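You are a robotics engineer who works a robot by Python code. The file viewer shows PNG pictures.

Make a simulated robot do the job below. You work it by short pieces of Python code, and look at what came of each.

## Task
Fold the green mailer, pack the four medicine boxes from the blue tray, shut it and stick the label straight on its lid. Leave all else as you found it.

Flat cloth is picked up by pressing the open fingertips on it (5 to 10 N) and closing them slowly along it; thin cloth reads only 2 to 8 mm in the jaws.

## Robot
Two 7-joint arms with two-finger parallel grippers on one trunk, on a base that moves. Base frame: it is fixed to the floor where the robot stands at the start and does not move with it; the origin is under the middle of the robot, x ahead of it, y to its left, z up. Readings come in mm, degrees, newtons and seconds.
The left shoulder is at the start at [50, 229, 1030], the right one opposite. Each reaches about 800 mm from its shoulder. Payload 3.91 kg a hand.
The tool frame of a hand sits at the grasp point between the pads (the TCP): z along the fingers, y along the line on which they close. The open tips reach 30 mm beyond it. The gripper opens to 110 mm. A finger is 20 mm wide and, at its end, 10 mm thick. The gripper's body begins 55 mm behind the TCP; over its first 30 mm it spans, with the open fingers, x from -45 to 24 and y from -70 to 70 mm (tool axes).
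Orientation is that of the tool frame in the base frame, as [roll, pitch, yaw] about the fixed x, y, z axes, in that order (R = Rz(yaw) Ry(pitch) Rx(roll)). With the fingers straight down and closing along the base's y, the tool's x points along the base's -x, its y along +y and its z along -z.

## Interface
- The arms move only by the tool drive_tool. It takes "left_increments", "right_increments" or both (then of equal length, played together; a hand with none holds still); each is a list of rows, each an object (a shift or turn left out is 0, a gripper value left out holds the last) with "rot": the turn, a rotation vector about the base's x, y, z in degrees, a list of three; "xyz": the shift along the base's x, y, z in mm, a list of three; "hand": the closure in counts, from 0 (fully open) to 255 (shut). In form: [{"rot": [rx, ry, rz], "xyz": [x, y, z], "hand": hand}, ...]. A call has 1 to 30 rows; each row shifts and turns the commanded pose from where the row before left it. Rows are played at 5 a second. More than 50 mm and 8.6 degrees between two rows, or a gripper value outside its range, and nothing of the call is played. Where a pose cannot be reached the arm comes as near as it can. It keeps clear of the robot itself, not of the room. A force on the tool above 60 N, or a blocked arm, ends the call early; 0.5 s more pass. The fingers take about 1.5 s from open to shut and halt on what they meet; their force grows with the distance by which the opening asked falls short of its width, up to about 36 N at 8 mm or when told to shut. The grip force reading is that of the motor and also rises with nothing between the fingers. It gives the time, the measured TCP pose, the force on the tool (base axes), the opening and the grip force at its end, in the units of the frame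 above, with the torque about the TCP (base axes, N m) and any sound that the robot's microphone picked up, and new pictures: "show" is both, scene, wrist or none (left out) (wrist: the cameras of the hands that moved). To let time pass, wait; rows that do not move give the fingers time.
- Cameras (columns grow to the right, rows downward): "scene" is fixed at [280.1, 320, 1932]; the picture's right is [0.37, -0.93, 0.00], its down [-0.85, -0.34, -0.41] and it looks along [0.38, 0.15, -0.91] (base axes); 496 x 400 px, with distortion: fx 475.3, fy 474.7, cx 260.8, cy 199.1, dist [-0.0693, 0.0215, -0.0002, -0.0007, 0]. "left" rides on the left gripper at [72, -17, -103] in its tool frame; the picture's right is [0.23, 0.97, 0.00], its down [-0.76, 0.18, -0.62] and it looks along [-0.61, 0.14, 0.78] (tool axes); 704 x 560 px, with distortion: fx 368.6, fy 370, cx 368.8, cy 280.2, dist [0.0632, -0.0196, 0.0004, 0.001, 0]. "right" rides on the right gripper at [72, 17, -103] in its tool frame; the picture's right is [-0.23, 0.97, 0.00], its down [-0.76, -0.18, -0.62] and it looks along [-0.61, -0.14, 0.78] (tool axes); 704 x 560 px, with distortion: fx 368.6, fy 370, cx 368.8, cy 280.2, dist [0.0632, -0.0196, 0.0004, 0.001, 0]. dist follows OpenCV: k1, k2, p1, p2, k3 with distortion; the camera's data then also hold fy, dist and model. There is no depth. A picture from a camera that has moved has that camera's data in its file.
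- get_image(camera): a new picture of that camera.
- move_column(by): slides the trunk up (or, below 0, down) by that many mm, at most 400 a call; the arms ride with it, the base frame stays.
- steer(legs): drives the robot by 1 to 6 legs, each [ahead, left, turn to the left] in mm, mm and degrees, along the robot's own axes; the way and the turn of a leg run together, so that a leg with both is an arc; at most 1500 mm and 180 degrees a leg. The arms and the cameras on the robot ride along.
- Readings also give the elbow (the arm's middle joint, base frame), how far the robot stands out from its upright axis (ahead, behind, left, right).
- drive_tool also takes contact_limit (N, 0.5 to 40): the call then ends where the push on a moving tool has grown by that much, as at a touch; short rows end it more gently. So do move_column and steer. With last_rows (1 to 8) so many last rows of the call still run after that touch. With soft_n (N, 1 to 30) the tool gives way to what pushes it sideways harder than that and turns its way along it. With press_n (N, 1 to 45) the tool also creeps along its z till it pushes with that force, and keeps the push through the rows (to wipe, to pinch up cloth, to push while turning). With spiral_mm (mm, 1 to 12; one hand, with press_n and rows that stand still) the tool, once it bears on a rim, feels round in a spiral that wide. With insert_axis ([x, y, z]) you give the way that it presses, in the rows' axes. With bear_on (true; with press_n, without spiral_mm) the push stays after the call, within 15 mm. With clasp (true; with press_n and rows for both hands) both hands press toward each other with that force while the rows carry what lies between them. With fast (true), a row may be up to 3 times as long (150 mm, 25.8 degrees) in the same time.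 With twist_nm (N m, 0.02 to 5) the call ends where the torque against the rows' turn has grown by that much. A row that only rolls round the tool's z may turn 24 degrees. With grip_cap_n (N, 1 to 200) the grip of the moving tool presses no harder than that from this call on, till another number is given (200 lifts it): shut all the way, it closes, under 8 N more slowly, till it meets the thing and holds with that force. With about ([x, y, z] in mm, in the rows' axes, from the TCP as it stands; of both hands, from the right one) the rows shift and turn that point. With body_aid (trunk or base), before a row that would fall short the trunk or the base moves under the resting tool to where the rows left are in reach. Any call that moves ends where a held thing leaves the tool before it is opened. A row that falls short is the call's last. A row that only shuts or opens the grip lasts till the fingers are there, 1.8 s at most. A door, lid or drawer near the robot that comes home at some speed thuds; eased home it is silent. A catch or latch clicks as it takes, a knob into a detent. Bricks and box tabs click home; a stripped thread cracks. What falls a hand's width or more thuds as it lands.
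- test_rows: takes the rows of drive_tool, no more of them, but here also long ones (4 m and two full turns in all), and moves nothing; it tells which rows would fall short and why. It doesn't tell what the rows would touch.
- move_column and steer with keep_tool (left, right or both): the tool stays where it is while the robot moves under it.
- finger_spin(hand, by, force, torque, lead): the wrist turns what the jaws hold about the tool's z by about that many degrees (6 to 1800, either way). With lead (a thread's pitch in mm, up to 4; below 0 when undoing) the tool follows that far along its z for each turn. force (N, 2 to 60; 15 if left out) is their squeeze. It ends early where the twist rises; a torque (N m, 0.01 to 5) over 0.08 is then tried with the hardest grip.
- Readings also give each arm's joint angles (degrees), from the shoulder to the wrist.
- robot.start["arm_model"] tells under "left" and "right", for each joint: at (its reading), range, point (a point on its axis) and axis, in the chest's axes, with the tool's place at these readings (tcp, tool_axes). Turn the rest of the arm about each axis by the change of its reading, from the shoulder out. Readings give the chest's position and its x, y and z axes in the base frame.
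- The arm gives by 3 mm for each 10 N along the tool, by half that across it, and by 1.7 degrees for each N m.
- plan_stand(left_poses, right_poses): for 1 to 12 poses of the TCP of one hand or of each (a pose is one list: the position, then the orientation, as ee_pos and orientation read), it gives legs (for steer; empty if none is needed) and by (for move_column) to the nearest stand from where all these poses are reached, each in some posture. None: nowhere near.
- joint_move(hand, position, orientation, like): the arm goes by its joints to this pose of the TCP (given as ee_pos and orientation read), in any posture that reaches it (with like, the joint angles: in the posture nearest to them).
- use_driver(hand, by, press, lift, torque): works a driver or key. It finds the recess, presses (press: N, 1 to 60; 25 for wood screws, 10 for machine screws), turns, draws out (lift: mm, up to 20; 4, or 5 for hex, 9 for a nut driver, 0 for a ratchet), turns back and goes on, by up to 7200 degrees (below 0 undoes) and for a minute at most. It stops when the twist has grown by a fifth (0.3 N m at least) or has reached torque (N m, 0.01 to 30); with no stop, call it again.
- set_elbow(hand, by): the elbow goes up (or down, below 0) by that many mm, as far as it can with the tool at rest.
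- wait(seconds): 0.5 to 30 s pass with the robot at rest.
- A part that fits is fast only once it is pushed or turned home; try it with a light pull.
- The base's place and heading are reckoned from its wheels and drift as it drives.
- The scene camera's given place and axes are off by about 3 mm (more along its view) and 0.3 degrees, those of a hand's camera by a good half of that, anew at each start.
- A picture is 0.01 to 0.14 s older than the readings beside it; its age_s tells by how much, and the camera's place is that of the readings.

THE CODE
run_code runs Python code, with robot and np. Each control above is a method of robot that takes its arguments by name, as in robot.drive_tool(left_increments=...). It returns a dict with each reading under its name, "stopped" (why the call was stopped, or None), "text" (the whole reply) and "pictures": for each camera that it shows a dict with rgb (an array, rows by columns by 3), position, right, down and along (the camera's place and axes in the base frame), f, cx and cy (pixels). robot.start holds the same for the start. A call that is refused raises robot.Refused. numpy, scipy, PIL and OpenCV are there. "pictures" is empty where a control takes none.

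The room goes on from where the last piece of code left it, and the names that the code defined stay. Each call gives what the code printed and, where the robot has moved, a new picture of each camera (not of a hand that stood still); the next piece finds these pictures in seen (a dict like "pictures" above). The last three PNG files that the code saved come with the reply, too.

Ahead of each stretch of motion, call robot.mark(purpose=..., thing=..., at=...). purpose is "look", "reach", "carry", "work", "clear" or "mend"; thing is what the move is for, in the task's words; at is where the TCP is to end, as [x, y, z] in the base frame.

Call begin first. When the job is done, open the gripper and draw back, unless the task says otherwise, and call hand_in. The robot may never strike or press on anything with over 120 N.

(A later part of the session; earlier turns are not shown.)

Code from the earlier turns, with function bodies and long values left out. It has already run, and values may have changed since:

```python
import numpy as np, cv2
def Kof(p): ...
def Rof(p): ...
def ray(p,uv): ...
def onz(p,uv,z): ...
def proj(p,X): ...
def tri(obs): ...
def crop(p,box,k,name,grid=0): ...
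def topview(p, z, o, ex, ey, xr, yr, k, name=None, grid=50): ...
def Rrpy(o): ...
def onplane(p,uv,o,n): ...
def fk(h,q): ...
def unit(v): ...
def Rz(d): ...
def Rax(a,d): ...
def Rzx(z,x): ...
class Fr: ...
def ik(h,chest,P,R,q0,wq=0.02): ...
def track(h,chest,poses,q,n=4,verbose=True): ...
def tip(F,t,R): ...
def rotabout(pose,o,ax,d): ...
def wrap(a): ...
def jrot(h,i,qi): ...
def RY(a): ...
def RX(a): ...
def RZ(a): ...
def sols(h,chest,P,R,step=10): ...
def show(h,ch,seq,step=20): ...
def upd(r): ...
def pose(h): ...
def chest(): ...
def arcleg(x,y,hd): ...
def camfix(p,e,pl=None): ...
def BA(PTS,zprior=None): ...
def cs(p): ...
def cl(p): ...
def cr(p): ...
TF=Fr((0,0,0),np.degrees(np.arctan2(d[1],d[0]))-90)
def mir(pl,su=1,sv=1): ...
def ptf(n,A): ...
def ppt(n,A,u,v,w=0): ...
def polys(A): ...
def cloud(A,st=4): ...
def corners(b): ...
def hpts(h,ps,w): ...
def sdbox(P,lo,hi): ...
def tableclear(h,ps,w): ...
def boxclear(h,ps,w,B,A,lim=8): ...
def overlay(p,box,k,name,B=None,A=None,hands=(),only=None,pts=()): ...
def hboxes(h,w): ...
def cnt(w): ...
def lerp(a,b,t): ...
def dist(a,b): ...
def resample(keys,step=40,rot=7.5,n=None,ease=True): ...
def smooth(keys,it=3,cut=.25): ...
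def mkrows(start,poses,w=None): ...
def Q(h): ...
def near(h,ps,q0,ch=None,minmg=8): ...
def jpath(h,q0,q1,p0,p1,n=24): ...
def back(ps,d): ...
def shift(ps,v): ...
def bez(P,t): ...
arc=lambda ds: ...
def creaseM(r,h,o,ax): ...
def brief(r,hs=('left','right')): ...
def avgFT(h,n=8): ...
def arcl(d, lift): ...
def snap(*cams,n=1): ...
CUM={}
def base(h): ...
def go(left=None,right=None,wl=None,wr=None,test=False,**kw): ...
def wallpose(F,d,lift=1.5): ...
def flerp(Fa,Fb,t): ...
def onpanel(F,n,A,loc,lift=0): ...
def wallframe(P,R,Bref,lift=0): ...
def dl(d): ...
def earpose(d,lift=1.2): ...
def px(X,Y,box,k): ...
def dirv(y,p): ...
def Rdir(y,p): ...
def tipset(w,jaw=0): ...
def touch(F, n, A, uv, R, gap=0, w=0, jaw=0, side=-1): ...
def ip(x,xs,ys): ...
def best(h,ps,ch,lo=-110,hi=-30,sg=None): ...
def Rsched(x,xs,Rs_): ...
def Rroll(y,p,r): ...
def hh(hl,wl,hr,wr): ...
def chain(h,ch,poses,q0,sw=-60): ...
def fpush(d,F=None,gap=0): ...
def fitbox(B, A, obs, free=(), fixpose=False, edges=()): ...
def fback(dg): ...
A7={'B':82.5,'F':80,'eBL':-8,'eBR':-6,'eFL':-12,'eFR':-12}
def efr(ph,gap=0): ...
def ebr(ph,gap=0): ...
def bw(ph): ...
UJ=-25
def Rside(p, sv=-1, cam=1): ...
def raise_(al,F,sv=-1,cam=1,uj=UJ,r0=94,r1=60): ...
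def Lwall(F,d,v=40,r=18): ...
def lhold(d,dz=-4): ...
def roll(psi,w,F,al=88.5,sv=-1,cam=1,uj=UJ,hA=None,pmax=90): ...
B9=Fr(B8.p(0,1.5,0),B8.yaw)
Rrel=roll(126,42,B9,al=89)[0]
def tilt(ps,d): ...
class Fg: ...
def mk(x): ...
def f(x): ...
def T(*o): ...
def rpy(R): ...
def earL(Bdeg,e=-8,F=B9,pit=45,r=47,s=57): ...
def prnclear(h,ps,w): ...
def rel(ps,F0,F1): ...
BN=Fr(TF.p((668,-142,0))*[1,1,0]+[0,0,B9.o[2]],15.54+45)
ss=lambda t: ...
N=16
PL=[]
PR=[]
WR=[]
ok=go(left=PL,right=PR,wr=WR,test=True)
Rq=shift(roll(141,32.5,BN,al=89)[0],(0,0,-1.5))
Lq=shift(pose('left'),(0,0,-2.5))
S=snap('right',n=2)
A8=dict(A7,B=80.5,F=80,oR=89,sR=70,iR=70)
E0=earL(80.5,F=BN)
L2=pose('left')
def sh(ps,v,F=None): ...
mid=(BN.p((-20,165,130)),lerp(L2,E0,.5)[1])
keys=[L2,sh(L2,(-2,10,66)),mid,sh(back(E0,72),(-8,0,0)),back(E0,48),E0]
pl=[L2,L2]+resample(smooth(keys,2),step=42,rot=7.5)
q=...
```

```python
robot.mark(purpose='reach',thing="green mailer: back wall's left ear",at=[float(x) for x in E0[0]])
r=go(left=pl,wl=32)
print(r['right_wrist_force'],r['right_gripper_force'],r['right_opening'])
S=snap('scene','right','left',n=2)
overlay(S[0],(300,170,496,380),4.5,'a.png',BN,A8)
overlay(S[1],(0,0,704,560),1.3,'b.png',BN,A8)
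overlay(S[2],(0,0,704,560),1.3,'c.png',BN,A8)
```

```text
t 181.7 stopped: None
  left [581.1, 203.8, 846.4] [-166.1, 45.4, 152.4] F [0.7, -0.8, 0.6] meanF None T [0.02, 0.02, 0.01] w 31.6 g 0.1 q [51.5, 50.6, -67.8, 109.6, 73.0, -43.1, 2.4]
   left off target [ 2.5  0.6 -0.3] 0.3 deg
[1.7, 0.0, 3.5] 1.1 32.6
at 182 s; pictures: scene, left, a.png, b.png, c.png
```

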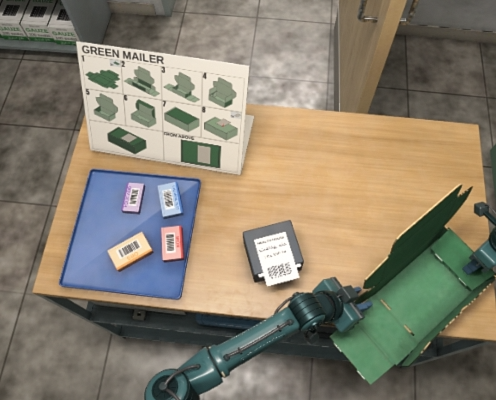

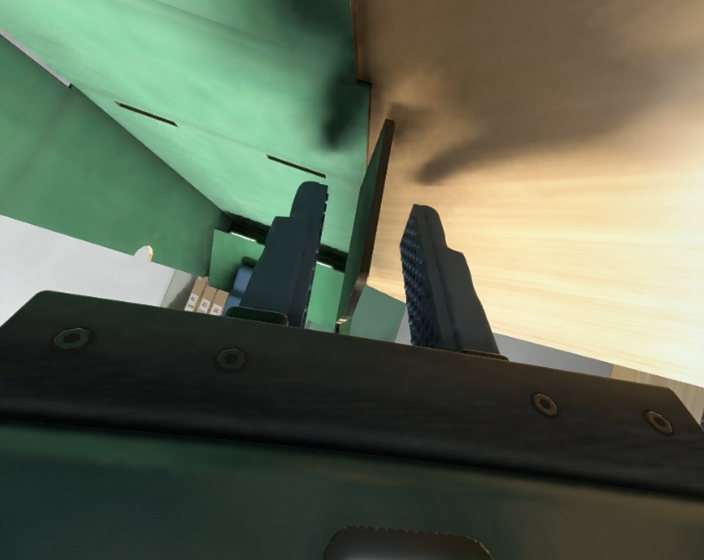

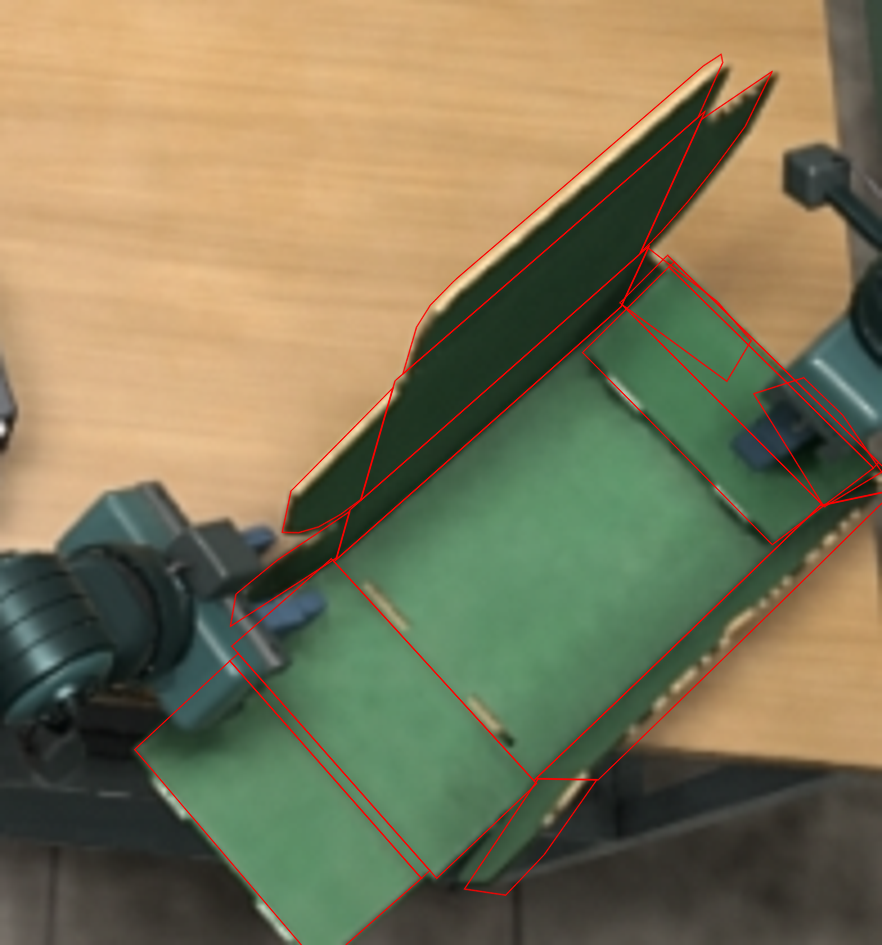

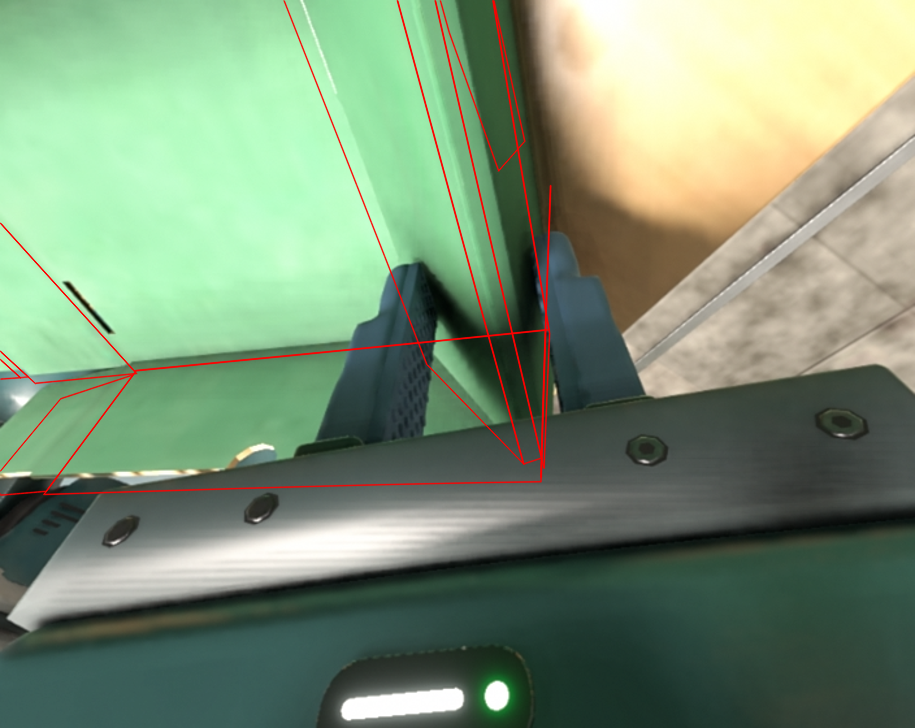

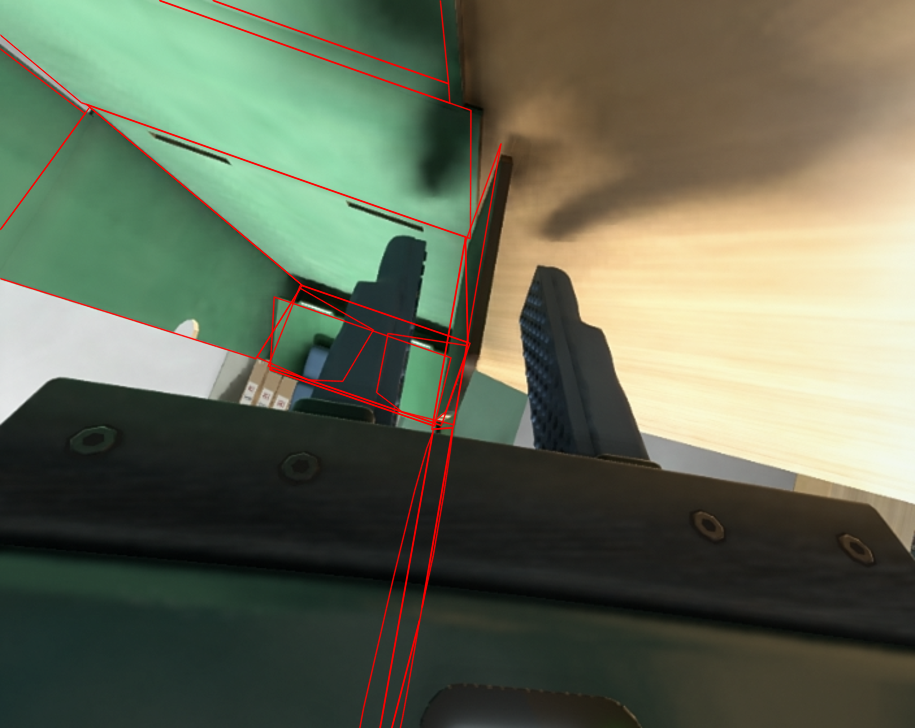

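```python
ps_,pr_,pl_=S
def q_(x,y,box=(300,170),k=4.5): return (box[0]+x/k-.5,box[1]+y/k-.5)
obs=[(ps_,'base',55,109,q_(366,584)),(ps_,'base',23,109,q_(409,628)),(ps_,'base',-23,109,q_(470,699)),(ps_,'base',-55,109,q_(512,744)),
(ps_,'tuck',356,80,q_(437,308)),(ps_,'tuck',356,-80,q_(714,66)),(ps_,'dL',261,166.5,q_(292,493)),
(pl_,'base',55,109,(324.5,176.5),1.3),(pl_,'base',23,109,(267.5,156),1.3),(pl_,'base',-23,109,(176,124.5),1.3),(pl_,'base',-55,109,(116.5,103),1.3),(pl_,'eBL',77,181.5,(389.5,120.5))]
eds=[(ps_,'F',(-145.5,100),(-145.5,-100),q_(682,682)),(ps_,'F',(-145.5,100),(-145.5,-100),q_(800,560)),(pr_,'F',(-145.5,100),(-145.5,-100),(100,363))]
BM,AM_=fitbox(BN,A8,obs,free=('B','F','eBL'),edges=eds)
print(BM.inv(pose('left')[0]),earL(AM_['B'],AM_['eBL'],F=BM)[0]-pose('left')[0])
```

```text
shift [ 0.89 -0.93] yaw -0.74 {'B': 81.5, 'F': 88.2, 'eBL': -7.2} res [-0.4 -1.5 -0.6 -0.9 -0.6 -1.4 -0.3 -0.6  6.  -6.1  0.4  0.8  0.6 -1.2  0.8  1.7 -2.3  1.1  1.2  1.3 -1.8  0.5  1.1 -3.9  2.6  1.1 -1.7]
[ 88.23 169.11  46.  ] [-0.07 -0.23  0.73]
at 182 s; pictures: none, as the robot has not moved
```

```python
E1=pose('left');cB=BM.p((74,0,1.3));vB=BM.R[:,1]
E2=shift(rotabout(E1,cB,vB,-7.5),(0,0,-1))
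robot.mark(purpose='work',thing='green mailer: back wall upright',at=[float(x) for x in E2[0]])
CUM.pop('left',None)
r=go(left=[E1,lerp(E1,E2,.5),E2,E2],wl=0)
print(r['right_wrist_force'],r['right_gripper_force'],r['right_opening'])
S=snap('scene','right','left',n=2)
A9=dict(A8,B=89,F=88,sR=71.5,iR=71.5,eBL=-7)
overlay(S[0],(300,170,496,380),4.5,'a.png',BM,A9)
overlay(S[2],(0,0,704,560),1.3,'c.png',BM,A9)
```

```text
t 183.1 stopped: None
  left [577.4, 198.1, 848.8] [-176.9, 45.3, 145.1] F [1.1, -0.6, 3.6] meanF None T [-0.06, 0.04, 0.03] w 1.9 g 35.6 q [51.5, 50.1, -68.7, 113.8, 60.3, -45.6, 9.2]
   left off target [-0.7 -0.6  1.9] 0.4 deg
[1.3, -0.9, 2.3] 1.1 32.1
at 183 s; pictures: scene, left, a.png, c.png
```

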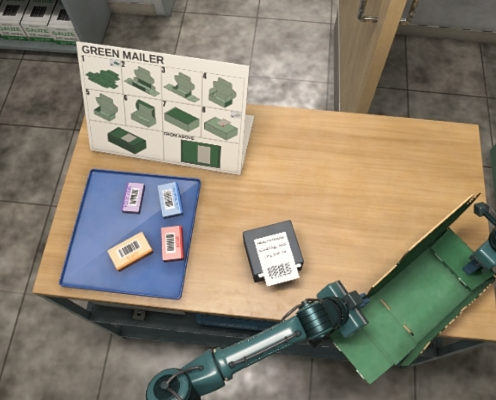

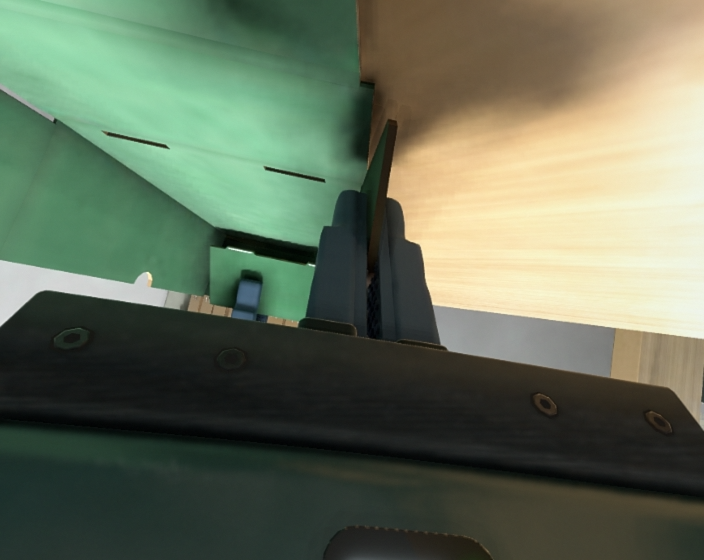

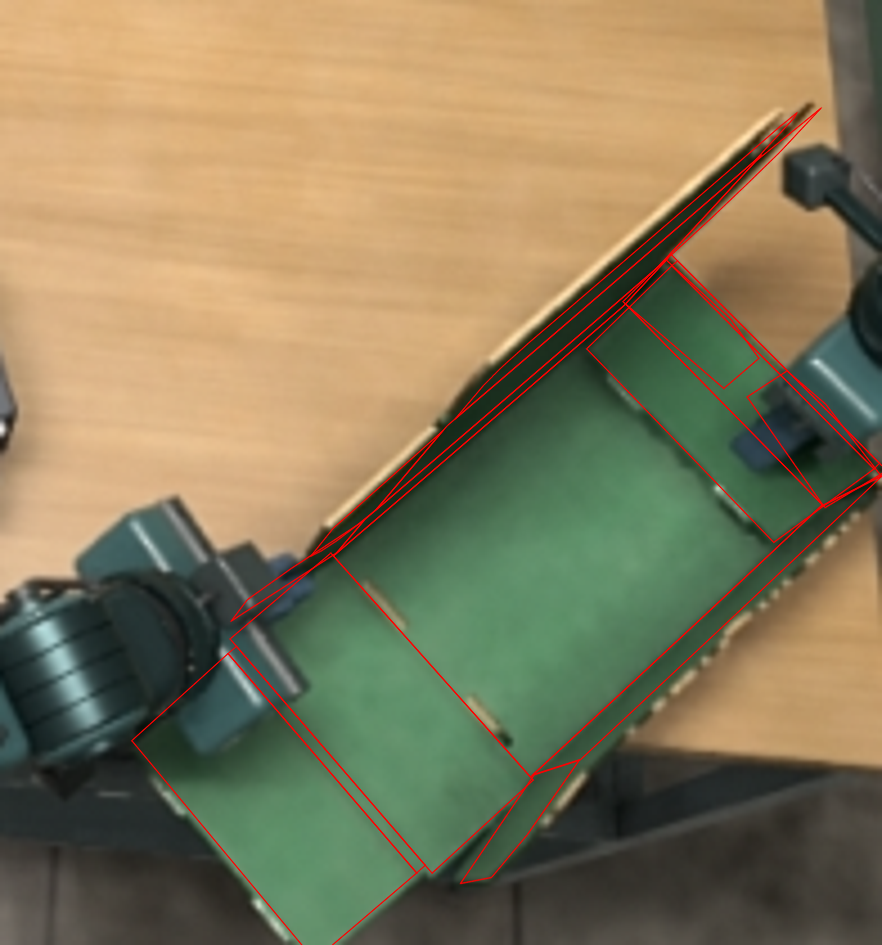

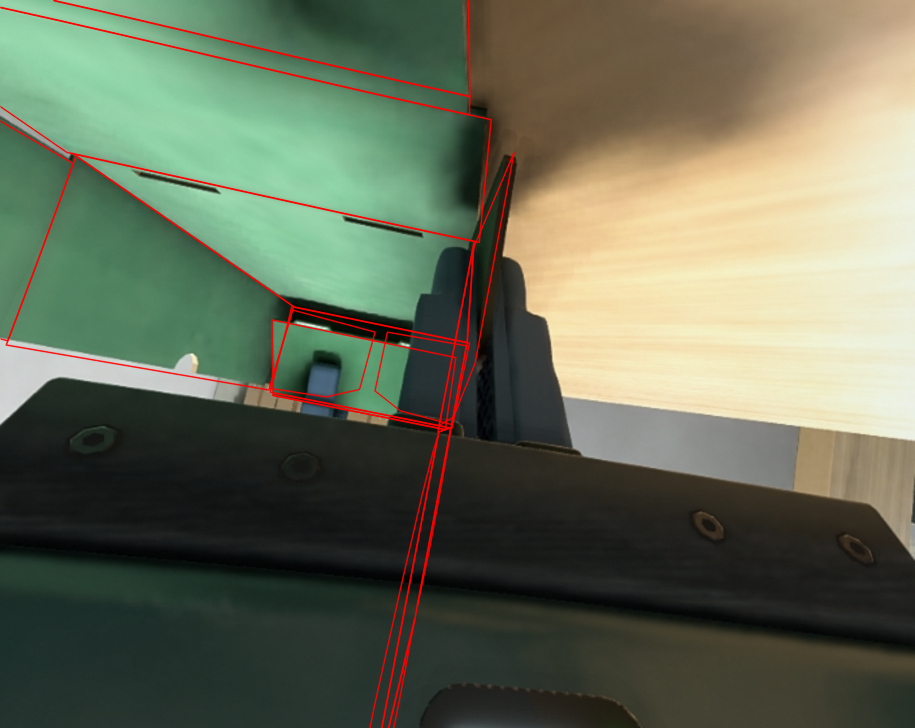

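```python
BC=flerp(BN,BM,.3)
PS=[(148,28.5),(157,23),(165,18)]
pr=[roll(a,w,BC,al=89.5)[0] for a,w in PS]
print([(BC.inv(p[0]).round(1),rpy(p[1])) for p in pr])
robot.mark(purpose='work',thing='green mailer: roll the right inner wall down over the ears',at=[float(x) for x in pr[-1][0]])
r=go(right=pr+[pr[-1]],wr=[w for a,w in PS]+[18],grip_cap_n=14)
print(r['left_wrist_force'])
S=snap('scene','right','left',n=2)
A9=dict(A9,B=87.5,F=85,sR=82,iR=82,oR=89.5)
overlay(S[1],(0,0,704,560),1.3,'b.png',BC,A9)
crop(S[2],(180,200,340,340),6,'c.png')
```

```text
[(array([ -25. , -104.6,   72.9]), array([-174.1,    0. ,   60.3])), (array([ -25. , -106.1,   71. ]), array([-176.3,    0. ,   60.3])), (array([ -25. , -108.1,   69.7]), array([-177.2,    0. ,   60.3]))]
t 184.2 stopped: None
  right [763.9, -33.0, 868.9] [-177.1, 0.2, 60.2] F [-1.0, -0.2, 2.1] meanF None T [0.04, -0.02, 0.01] w 18.9 g 2.2 q [86.2, 23.8, -93.8, 58.7, -87.5, 84.4, -10.4]
   right off target [ 0.3  0.  -1.2] 0.2 deg
[0.5, 1.2, 3.3]
at 184 s; pictures: scene, right, b.png, c.png
```

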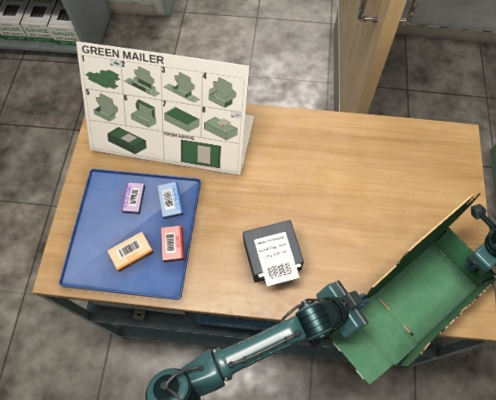

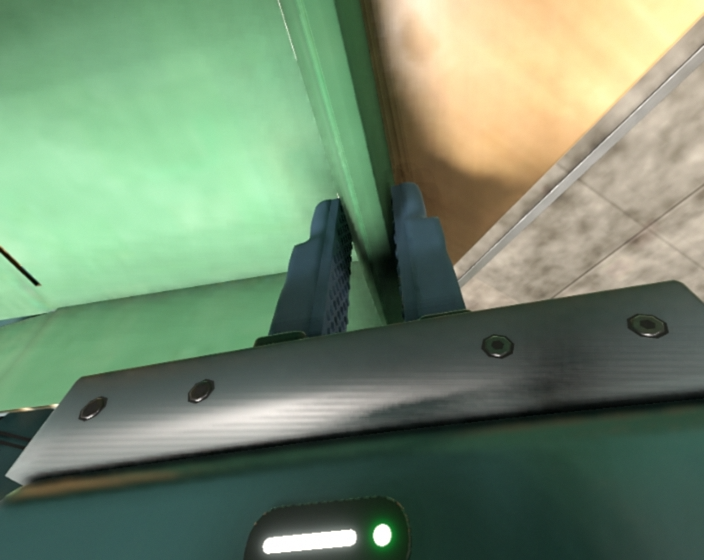

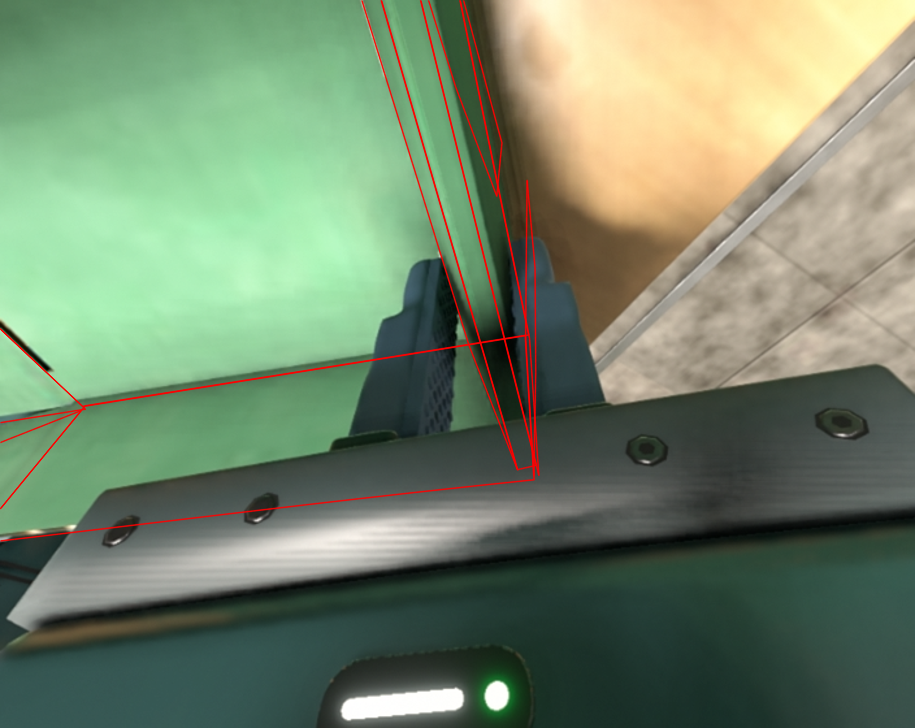

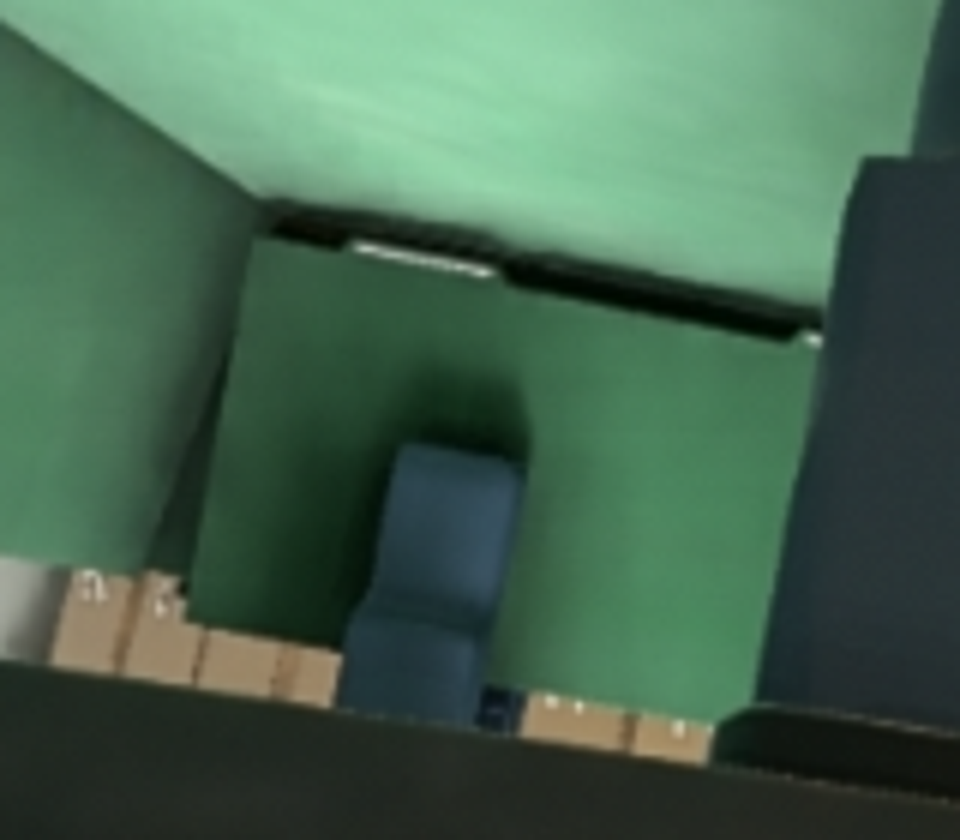

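```python
def sidep(F,v,z,p=90,sv=-1,cam=1,u=UJ): return F.pose([u,sv*v,z],Rside(p,sv,cam))
pr=[sidep(BC,109.3,67,88.5),sidep(BC,110.3,65,89.5),sidep(BC,110.8,64.5,90),sidep(BC,110.8,64.5,90),sidep(BC,110.8,64.5,90)]
robot.mark(purpose='work',thing='green mailer: press the right inner wall out till its tabs click',at=[float(x) for x in pr[-1][0]])
r=go(right=pr,wr=[14,9,3,0,0],grip_cap_n=25)
print(r['left_wrist_force'])
S=snap('scene','right','left',n=2)
crop(S[2],(180,200,340,340),6,'c.png')
crop(S[0],(400,210,496,310),8,'a.png')
```

```text
t 185.5 stopped: None
  right [765.0, -35.1, 868.0] [180.0, 0.3, 60.1] F [-0.2, -0.9, 6.9] meanF [-0.18, -0.72, 7.45] T [-0.06, -0.03, -0.02] w 8.3 g 23.0 q [86.5, 24.1, -94.7, 60.3, -89.7, 83.4, -8.6]
   right off target [-0.9 -0.8  3.1] 0.4 deg
[1.2, 0.0, 4.1]
at 186 s; pictures: scene, right, c.png, a.png
```

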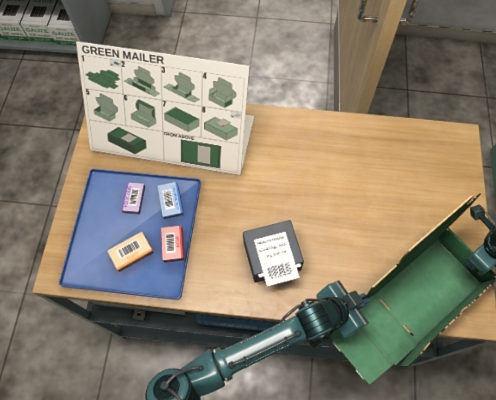

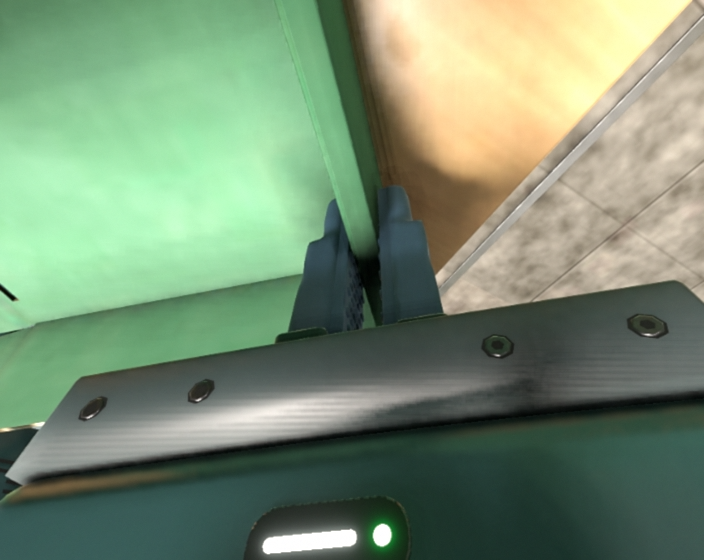

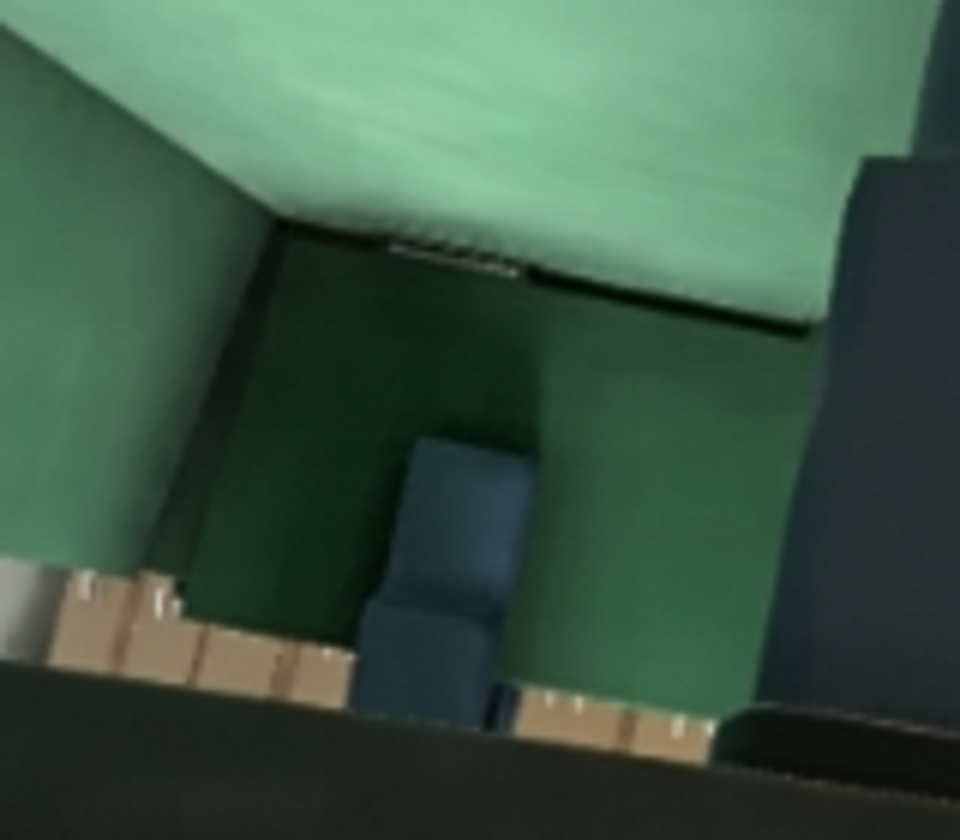

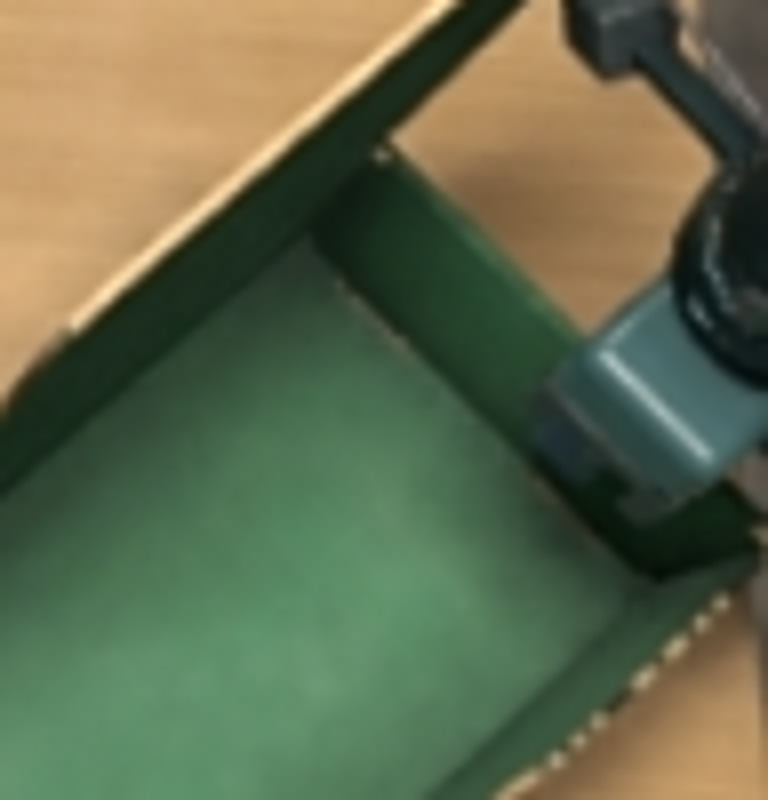

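```python
pr=[sidep(BC,110.8,z,90) for z in (59,53,47,42,42)]
robot.mark(purpose='work',thing='green mailer: press the right inner wall down till its tabs click',at=[float(x) for x in pr[-1][0]])
r=go(right=pr,wr=0,grip_cap_n=14)
print(r['left_wrist_force'])
S=snap('scene','right','left',n=3)
crop(S[2],(190,215,330,335),7,'c.png')
```

```text
t 187.1 stopped: None
  right [766.5, -32.6, 853.4] [179.8, -0.2, 60.5] F [0.3, 0.0, 20.3] meanF None T [-0.03, 0.0, -0.05] w 8.6 g 14.0 q [85.1, 23.6, -95.0, 59.3, -90.4, 81.5, -9.5]
   right off target [ 0.6  1.7 11. ] 0.3 deg
[0.2, -0.3, 3.2]
at 187 s; pictures: scene, right, c.png
```

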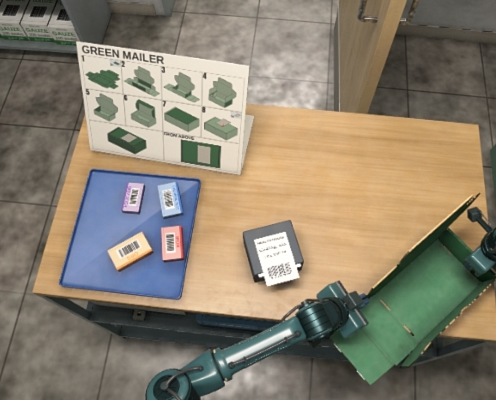

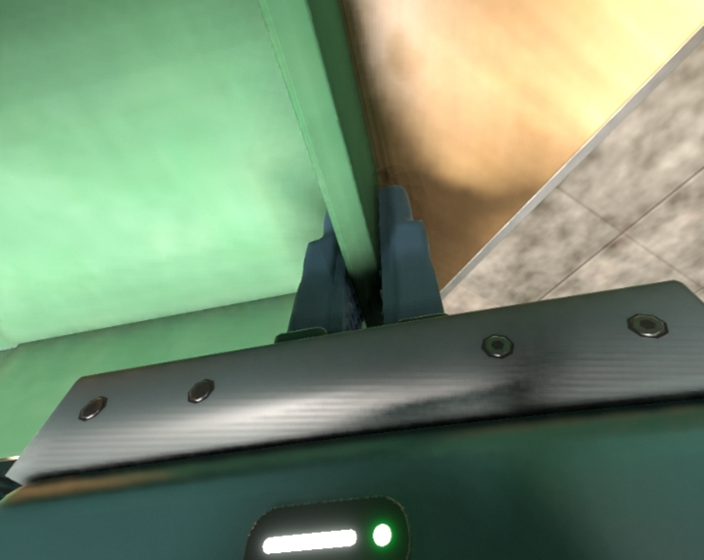

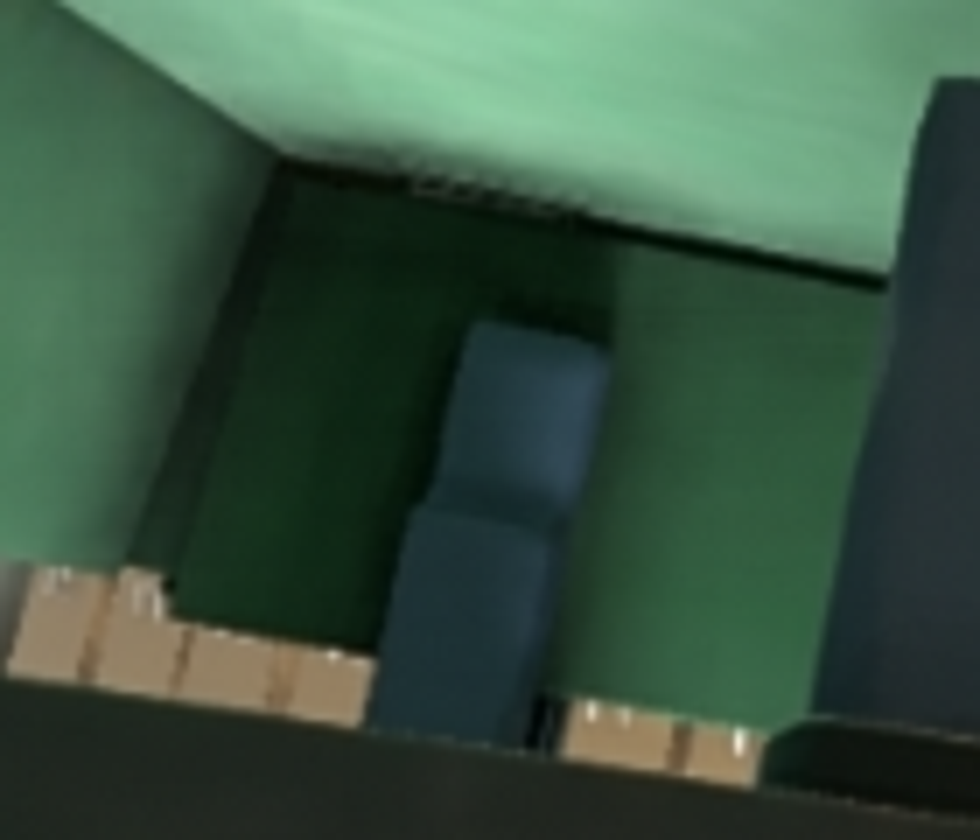

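```python
S=snap('scene','right','left',n=8)
def enh(p,box,k,name,g=.6):
    a=p['rgb'].astype(float)/255;crop((255*a**g).astype(np.uint8),box,k,name,grid=10 if k>5 else 20)
enh(S[1],(240,0,400,200),5,'a.png',1.3)
enh(S[2],(220,225,330,275),9,'c.png',.5)
enh(S[0],(425,225,490,290),14,'b.png',.7)
Ac=dict(A9,oR=90,sR=90,iR=90)
for u in (55,23,-23,-55): print(u,[proj(S[1],BC.p((u,v,2.6))).round(1) for v in (-106,-112)],proj(S[1],BC.p((u,-106.7,5.3))).round(1),proj(S[1],BC.p((u,-106.7,75.6))).round(1),proj(S[1],BC.p((u,-115.3,75.6))).round(1))
print(BC.inv(pose('right')[0]),BC.inv(np.array(S[1]['position'])))
```

```text
55 [array([298.8, -27.1]), array([316.9, -32.7])] [299.7 -27.8] [239.  -34.4] [288.5 -50. ]
23 [array([328.7,  85.8]), array([344.2,  81.7])] [329.9  87. ] [304.7 157.3] [342.3 148.5]
-23 [array([358.6, 198.1]), array([371.5, 195.3])] [360.  200.5] [356.  307.5] [384.3 302.6]
-55 [array([373.9, 255.3]), array([385.5, 253.1])] [375.3 258.1] [378.5 373.8] [402.8 370.3]
[ -23.19 -110.48   53.  ] [  48.74 -127.04  156.83]
at 187 s; pictures: a.png, c.png, b.png
```

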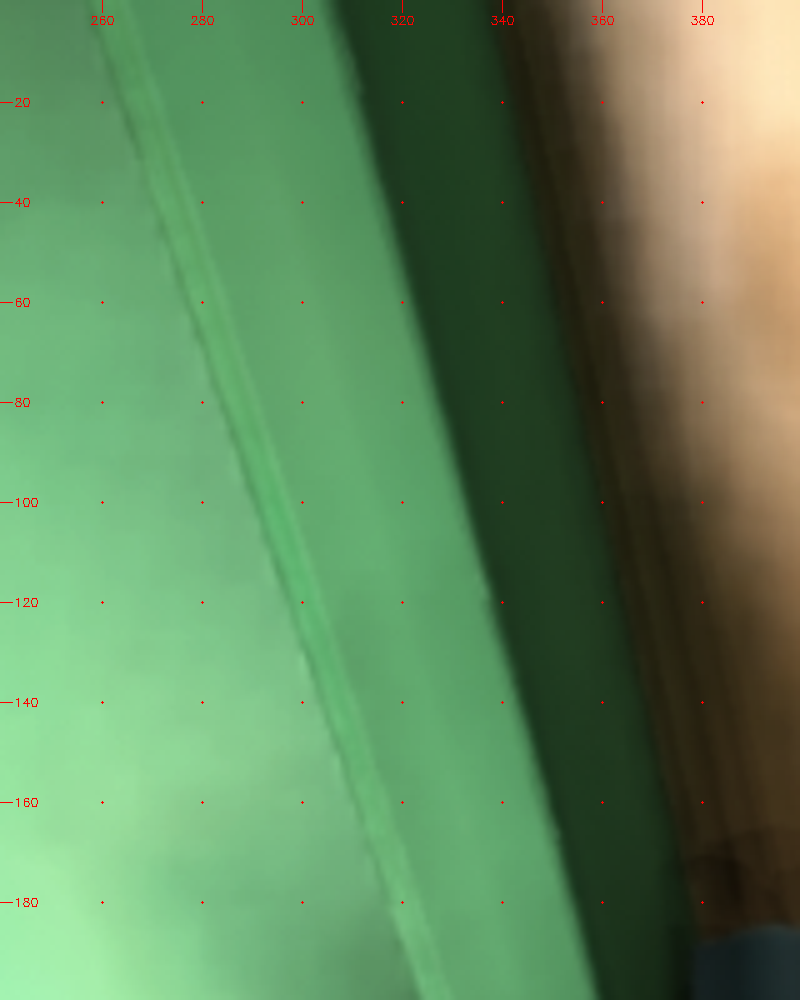

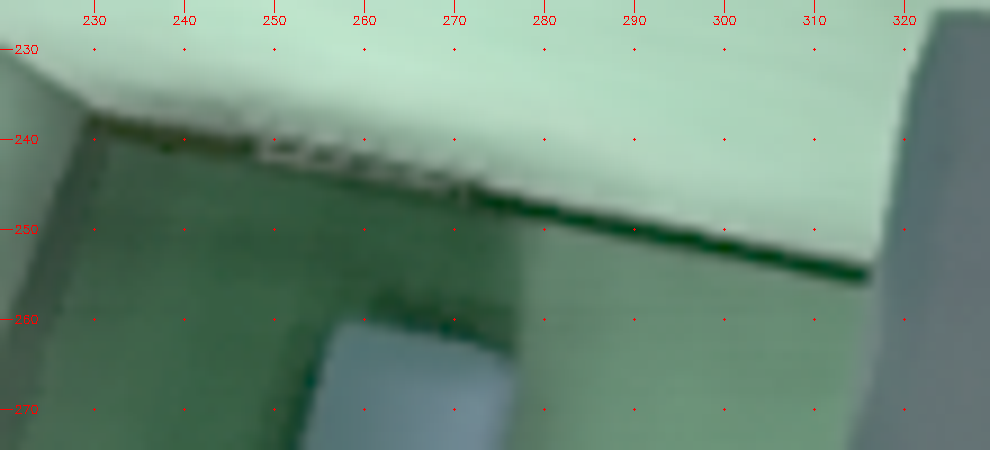

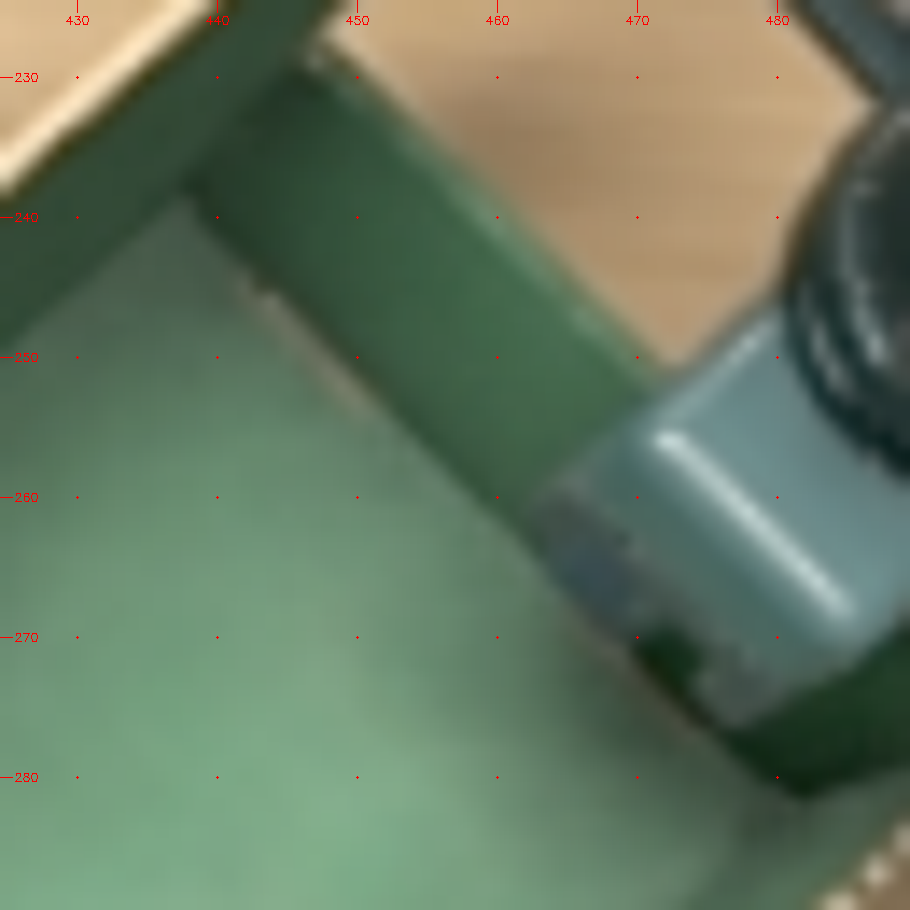

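```python
A10=dict(B=87.5,F=85,eBL=-7,eFL=-12,eBR=90,eFR=90,oR=90,sR=75,iR=105)
def Rlean(az,p,r=0):
    # hand leans toward azimuth az (box frame), fingers p degrees down, camera on the lean side; r turns it about the fingers
    a,b=np.radians(az),np.radians(p);h=np.array([np.cos(a),np.sin(a),0]);return Rzx(-h*np.cos(b)-[0,0,np.sin(b)],h*np.sin(b)-[0,0,np.cos(b)])@Rz(r)
def minclear(h,ps,w,B,A,skip=()):
    best_=(99,'')
    for n,c in cloud(A).items():
        Pt=(c@B.R.T+B.o-ps[0])@ps[1]
        for k,b in hboxes(h,w).items():
            if k[0] in 'fF' and n in skip: continue
            d=sdbox(Pt,*b).min()
            if d<best_[0]: best_=(round(d),k+'/'+n)
    return best_
BLS=([-25,30,90,130,172],[Rlean(88,46),Rlean(100,48),Rlean(128,58),Rlean(146,63),Rlean(160,65)])
def ebl(ph,gap=0,F=None): return touch(F or BC,'eBL',{'B':ip(ph,[0,90,160],[89,87,85]),'eBL':ph},(ip(ph,[-20,60,120],[97,95,93]),163),Rsched(ph,*BLS),gap)
FLS=([-30,30,90,172],[Rlean(172,68),Rlean(165,70),Rlean(150,76,-25),Rlean(110,76,-65)])
def efl(ph,gap=0,F=None): return touch(F or BC,'eFL',{'F':ip(ph,[0,90,160],[88,86,84]),'eFL':ph},(-93,163),Rsched(ph,*FLS),gap)
ch=chest();q=np.array(Q('left'))
for ph in (-25,-7,20,45,70,95,120,145,172):
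    p=ebl(ph);q=near('left',p,q);print(ph,BC.inv(p[0]).round(0),minclear('left',p,0,BC,dict(A10,eBL=max(ph,-7)),('eBL',)),round(tableclear('left',p,0)),round(prnclear('left',p,0)),q.round(0))
for ph in (-30,-12,20,45,70,95,120,145,172):
    p=efl(ph);q=near('left',p,q);print(ph,BC.inv(p[0]).round(0),minclear('left',p,0,BC,dict(A10,eBL=88,eFL=max(ph,-12)),('eFL',)),round(tableclear('left',p,0)),hh(p,0,pose('right'),9),q.round(0),(BC.R.T@p[1])[:,0].round(2))
```

```text
-25 [109. 172.  44.] (22, 'bump/dL') 16 40 [ 51.  50. -68. 113.  55. -48.  15.]
-7 [ 92. 181.  44.] (16, 'f-/oL') 16 61 [ 51.  51. -69. 118.  47. -51.  25.]
20 [ 66. 183.  44.] (14, 'f+/oL') 15 91 [ 47.  47. -67. 123.  37. -60.  37.]
45 [ 43. 174.  45.] (15, 'f-/oL') 16 119 [ 47.  39. -68. 124.  30. -74.  49.]
70 [ 24. 156.  47.] (15, 'f+/oL') 17 144 [ 49.  29. -69. 120.  27. -88.  61.]
95 [ 14. 132.  48.] (16, 'f+/oL') 17 164 [ 50.  19. -68. 112.  26. -99.  68.]
120 [ 15. 106.  49.] (16, 'f+/base') 17 176 [  50.   10.  -65.  102.   24. -105.   74.]
145 [26. 84. 49.] (16, 'f+/base') 17 180 [  54.    6.  -64.   92.   25. -106.   80.]
172 [46. 68. 48.] (6, 'f+/B') 16 176 [  56.    3.  -63.   84.   26. -106.   85.]
-30 [-122.  151.   45.] (32, 'f+/oL') 64 170 [  78.   -4.  -97.  102.   64. -104.  143.] [-0.92  0.13 -0.37]
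-12 [-108.  161.   46.] (23, 'f+/oL') 62 174 [  78.   -0.  -97.  105.   63. -103.  141.] [-0.92  0.16 -0.36]
20 [-78. 166.  47.] (14, 'f+/oL') 47 171 [  78.    6.  -96.  108.   62. -101.  134.] [-0.91  0.22 -0.35]
45 [-57. 161.  49.] (15, 'f+/oL') 32 162 [ 79.  10. -95. 108.  62. -98. 131.] [-0.93  0.2  -0.31]
70 [-40. 146.  50.] (17, 'f+/oL') 23 148 [ 79.  12. -93. 105.  64. -94. 130.] [-0.96  0.13 -0.26]
95 [-30. 122.  51.] (18, 'f+/oL') 20 126 [ 79.  12. -92. 100.  65. -90. 129.] [-0.97  0.07 -0.21]
120 [-30. 104.  52.] (18, 'f+/base') 20 110 [ 79.  11. -92.  96.  66. -87. 127.] [-0.98  0.07 -0.18]
145 [-39.  85.  52.] (18, 'f+/base') 19 93 [ 80.   9. -92.  93.  67. -83. 126.] [-0.99  0.07 -0.14]
172 [-59.  71.  50.] (6, 'F-/F') 17 81 [ 79.   6. -92.  91.  67. -80. 127.] [-0.99  0.08 -0.1 ]
at 187 s; pictures: none, as the robot has not moved
```

```python
FLS=([-30,30,90,172],[Rlean(172,68),Rlean(160,70,-10),Rlean(115,74,-55),Rlean(60,74,-112)])
L2=pose('left');Bk=back(L2,54);Bk2=back(ebl(-7,10),44)
app=resample(smooth([L2,Bk,Bk2,ebl(-7,5)],2),step=30,rot=7.5)
sw=[ebl(ph) for ph in (3,16,30,44,58,72,86,100,114,128,142,155,165,170,170)]
pl=[shift(L2,(0,0,1))]+app+sw
wl=[14]+[14]*2+[0]*(len(pl)-3)
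for p,w in zip(pl[:len(app)+2],wl): print(BC.inv(p[0]).round(0),w,minclear('left',p,max(w,6),BC,A10),round(prnclear('left',p,w)))
print(max(dist(a,b)[1] for a,b in zip(pl,pl[1:])))
rb=base('right');print(rb[0],pose('right')[0])
go(left=pl,wl=wl,right=[rb],wr=0,test=True)
```

```text
[ 83. 169.  50.] 14 (7, 'F-/eBL') 59
[ 85. 180.  59.] 14 (7, 'F-/eBL') 59
[ 90. 201.  79.] 14 (6, 'f-/eBL') 66
[ 98. 208.  77.] 0 (5, 'f-/eBL') 70
[ 98. 190.  55.] 0 (1, 'f-/eBL') 58
[ 97. 180.  44.] 0 (-6, 'F-/eBL') 56
[ 81. 183.  44.] 0 (0, 'F+/eBL') 73
7.069884271167977
[765.88 -34.33 842.4 ] [766.5 -32.6 853.4]
21 rows; every row is in reach
at 187 s; pictures: scene
```

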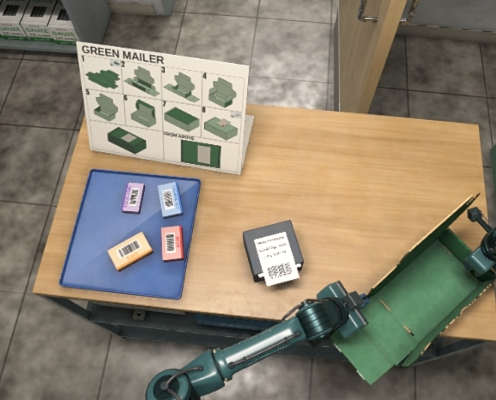

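```python
G=ebl(-7,13)
app=[back(L2,22),back(L2,50),lerp(back(L2,64),back(G,62),.25),lerp(back(L2,62),back(G,60),.85),back(G,42),back(G,14),ebl(-7,5)]
pl=[shift(L2,(0,0,1))]+app+sw
wl=[12]*3+[0]*(len(pl)-3)
for p,w in zip(pl[:len(app)+1],wl): print(BC.inv(p[0]).round(0),w,minclear('left',p,w,BC,A10),round(prnclear('left',p,w)))
robot.mark(purpose='work',thing='green mailer: fold the back left ear in',at=[float(x) for x in pl[-1][0]])
r=go(left=pl,wl=wl,right=[rb],wr=0,grip_cap_n=25)
S=snap('scene','right','left',n=2)
overlay(S[0],(300,170,496,380),4.5,'a.png',BC,dict(A10,eBL=170,B=85))
overlay(S[2],(0,0,704,560),1.3,'c.png',BC,dict(A10,eBL=170,B=85))
```

```text
[ 83. 169.  50.] 12 (6, 'F-/eBL') 59
[ 86. 185.  64.] 12 (6, 'f-/eBL') 59
[ 89. 204.  84.] 12 (9, 'f-/eBL') 68
[ 94. 216.  92.] 0 (22, 'f-/eBL') 76
[102. 219.  88.] 0 (22, 'f-/eBL') 77
[104. 208.  75.] 0 (10, 'f-/eBL') 67
[104. 189.  54.] 0 (5, 'F-/eBL') 52
[ 97. 180.  44.] 0 (-3, 'F-/eBL') 56
t 192.4 stopped: None
  left [641.9, 112.9, 848.2] [179.8, 25.4, -140.6] F [-0.8, 0.1, 0.9] meanF None T [0.02, 0.0, 0.03] w 0.1 g 6.3 q [54.1, 2.0, -61.7, 84.1, 23.1, -106.4, 82.7]
  right [766.3, -32.5, 853.2] [179.7, -0.3, 60.6] F [1.7, 0.3, 19.8] meanF None T [-0.02, -0.03, 0.06] w 8.5 g 21.0 q [85.0, 23.6, -95.0, 59.5, -90.6, 81.4, -9.4]
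   left off target [-2.  -1.9  0.1] 0.4 deg
   right off target [ 0.4  1.8 10.8] 0.5 deg
at 192 s; pictures: scene, left, a.png, c.png
```

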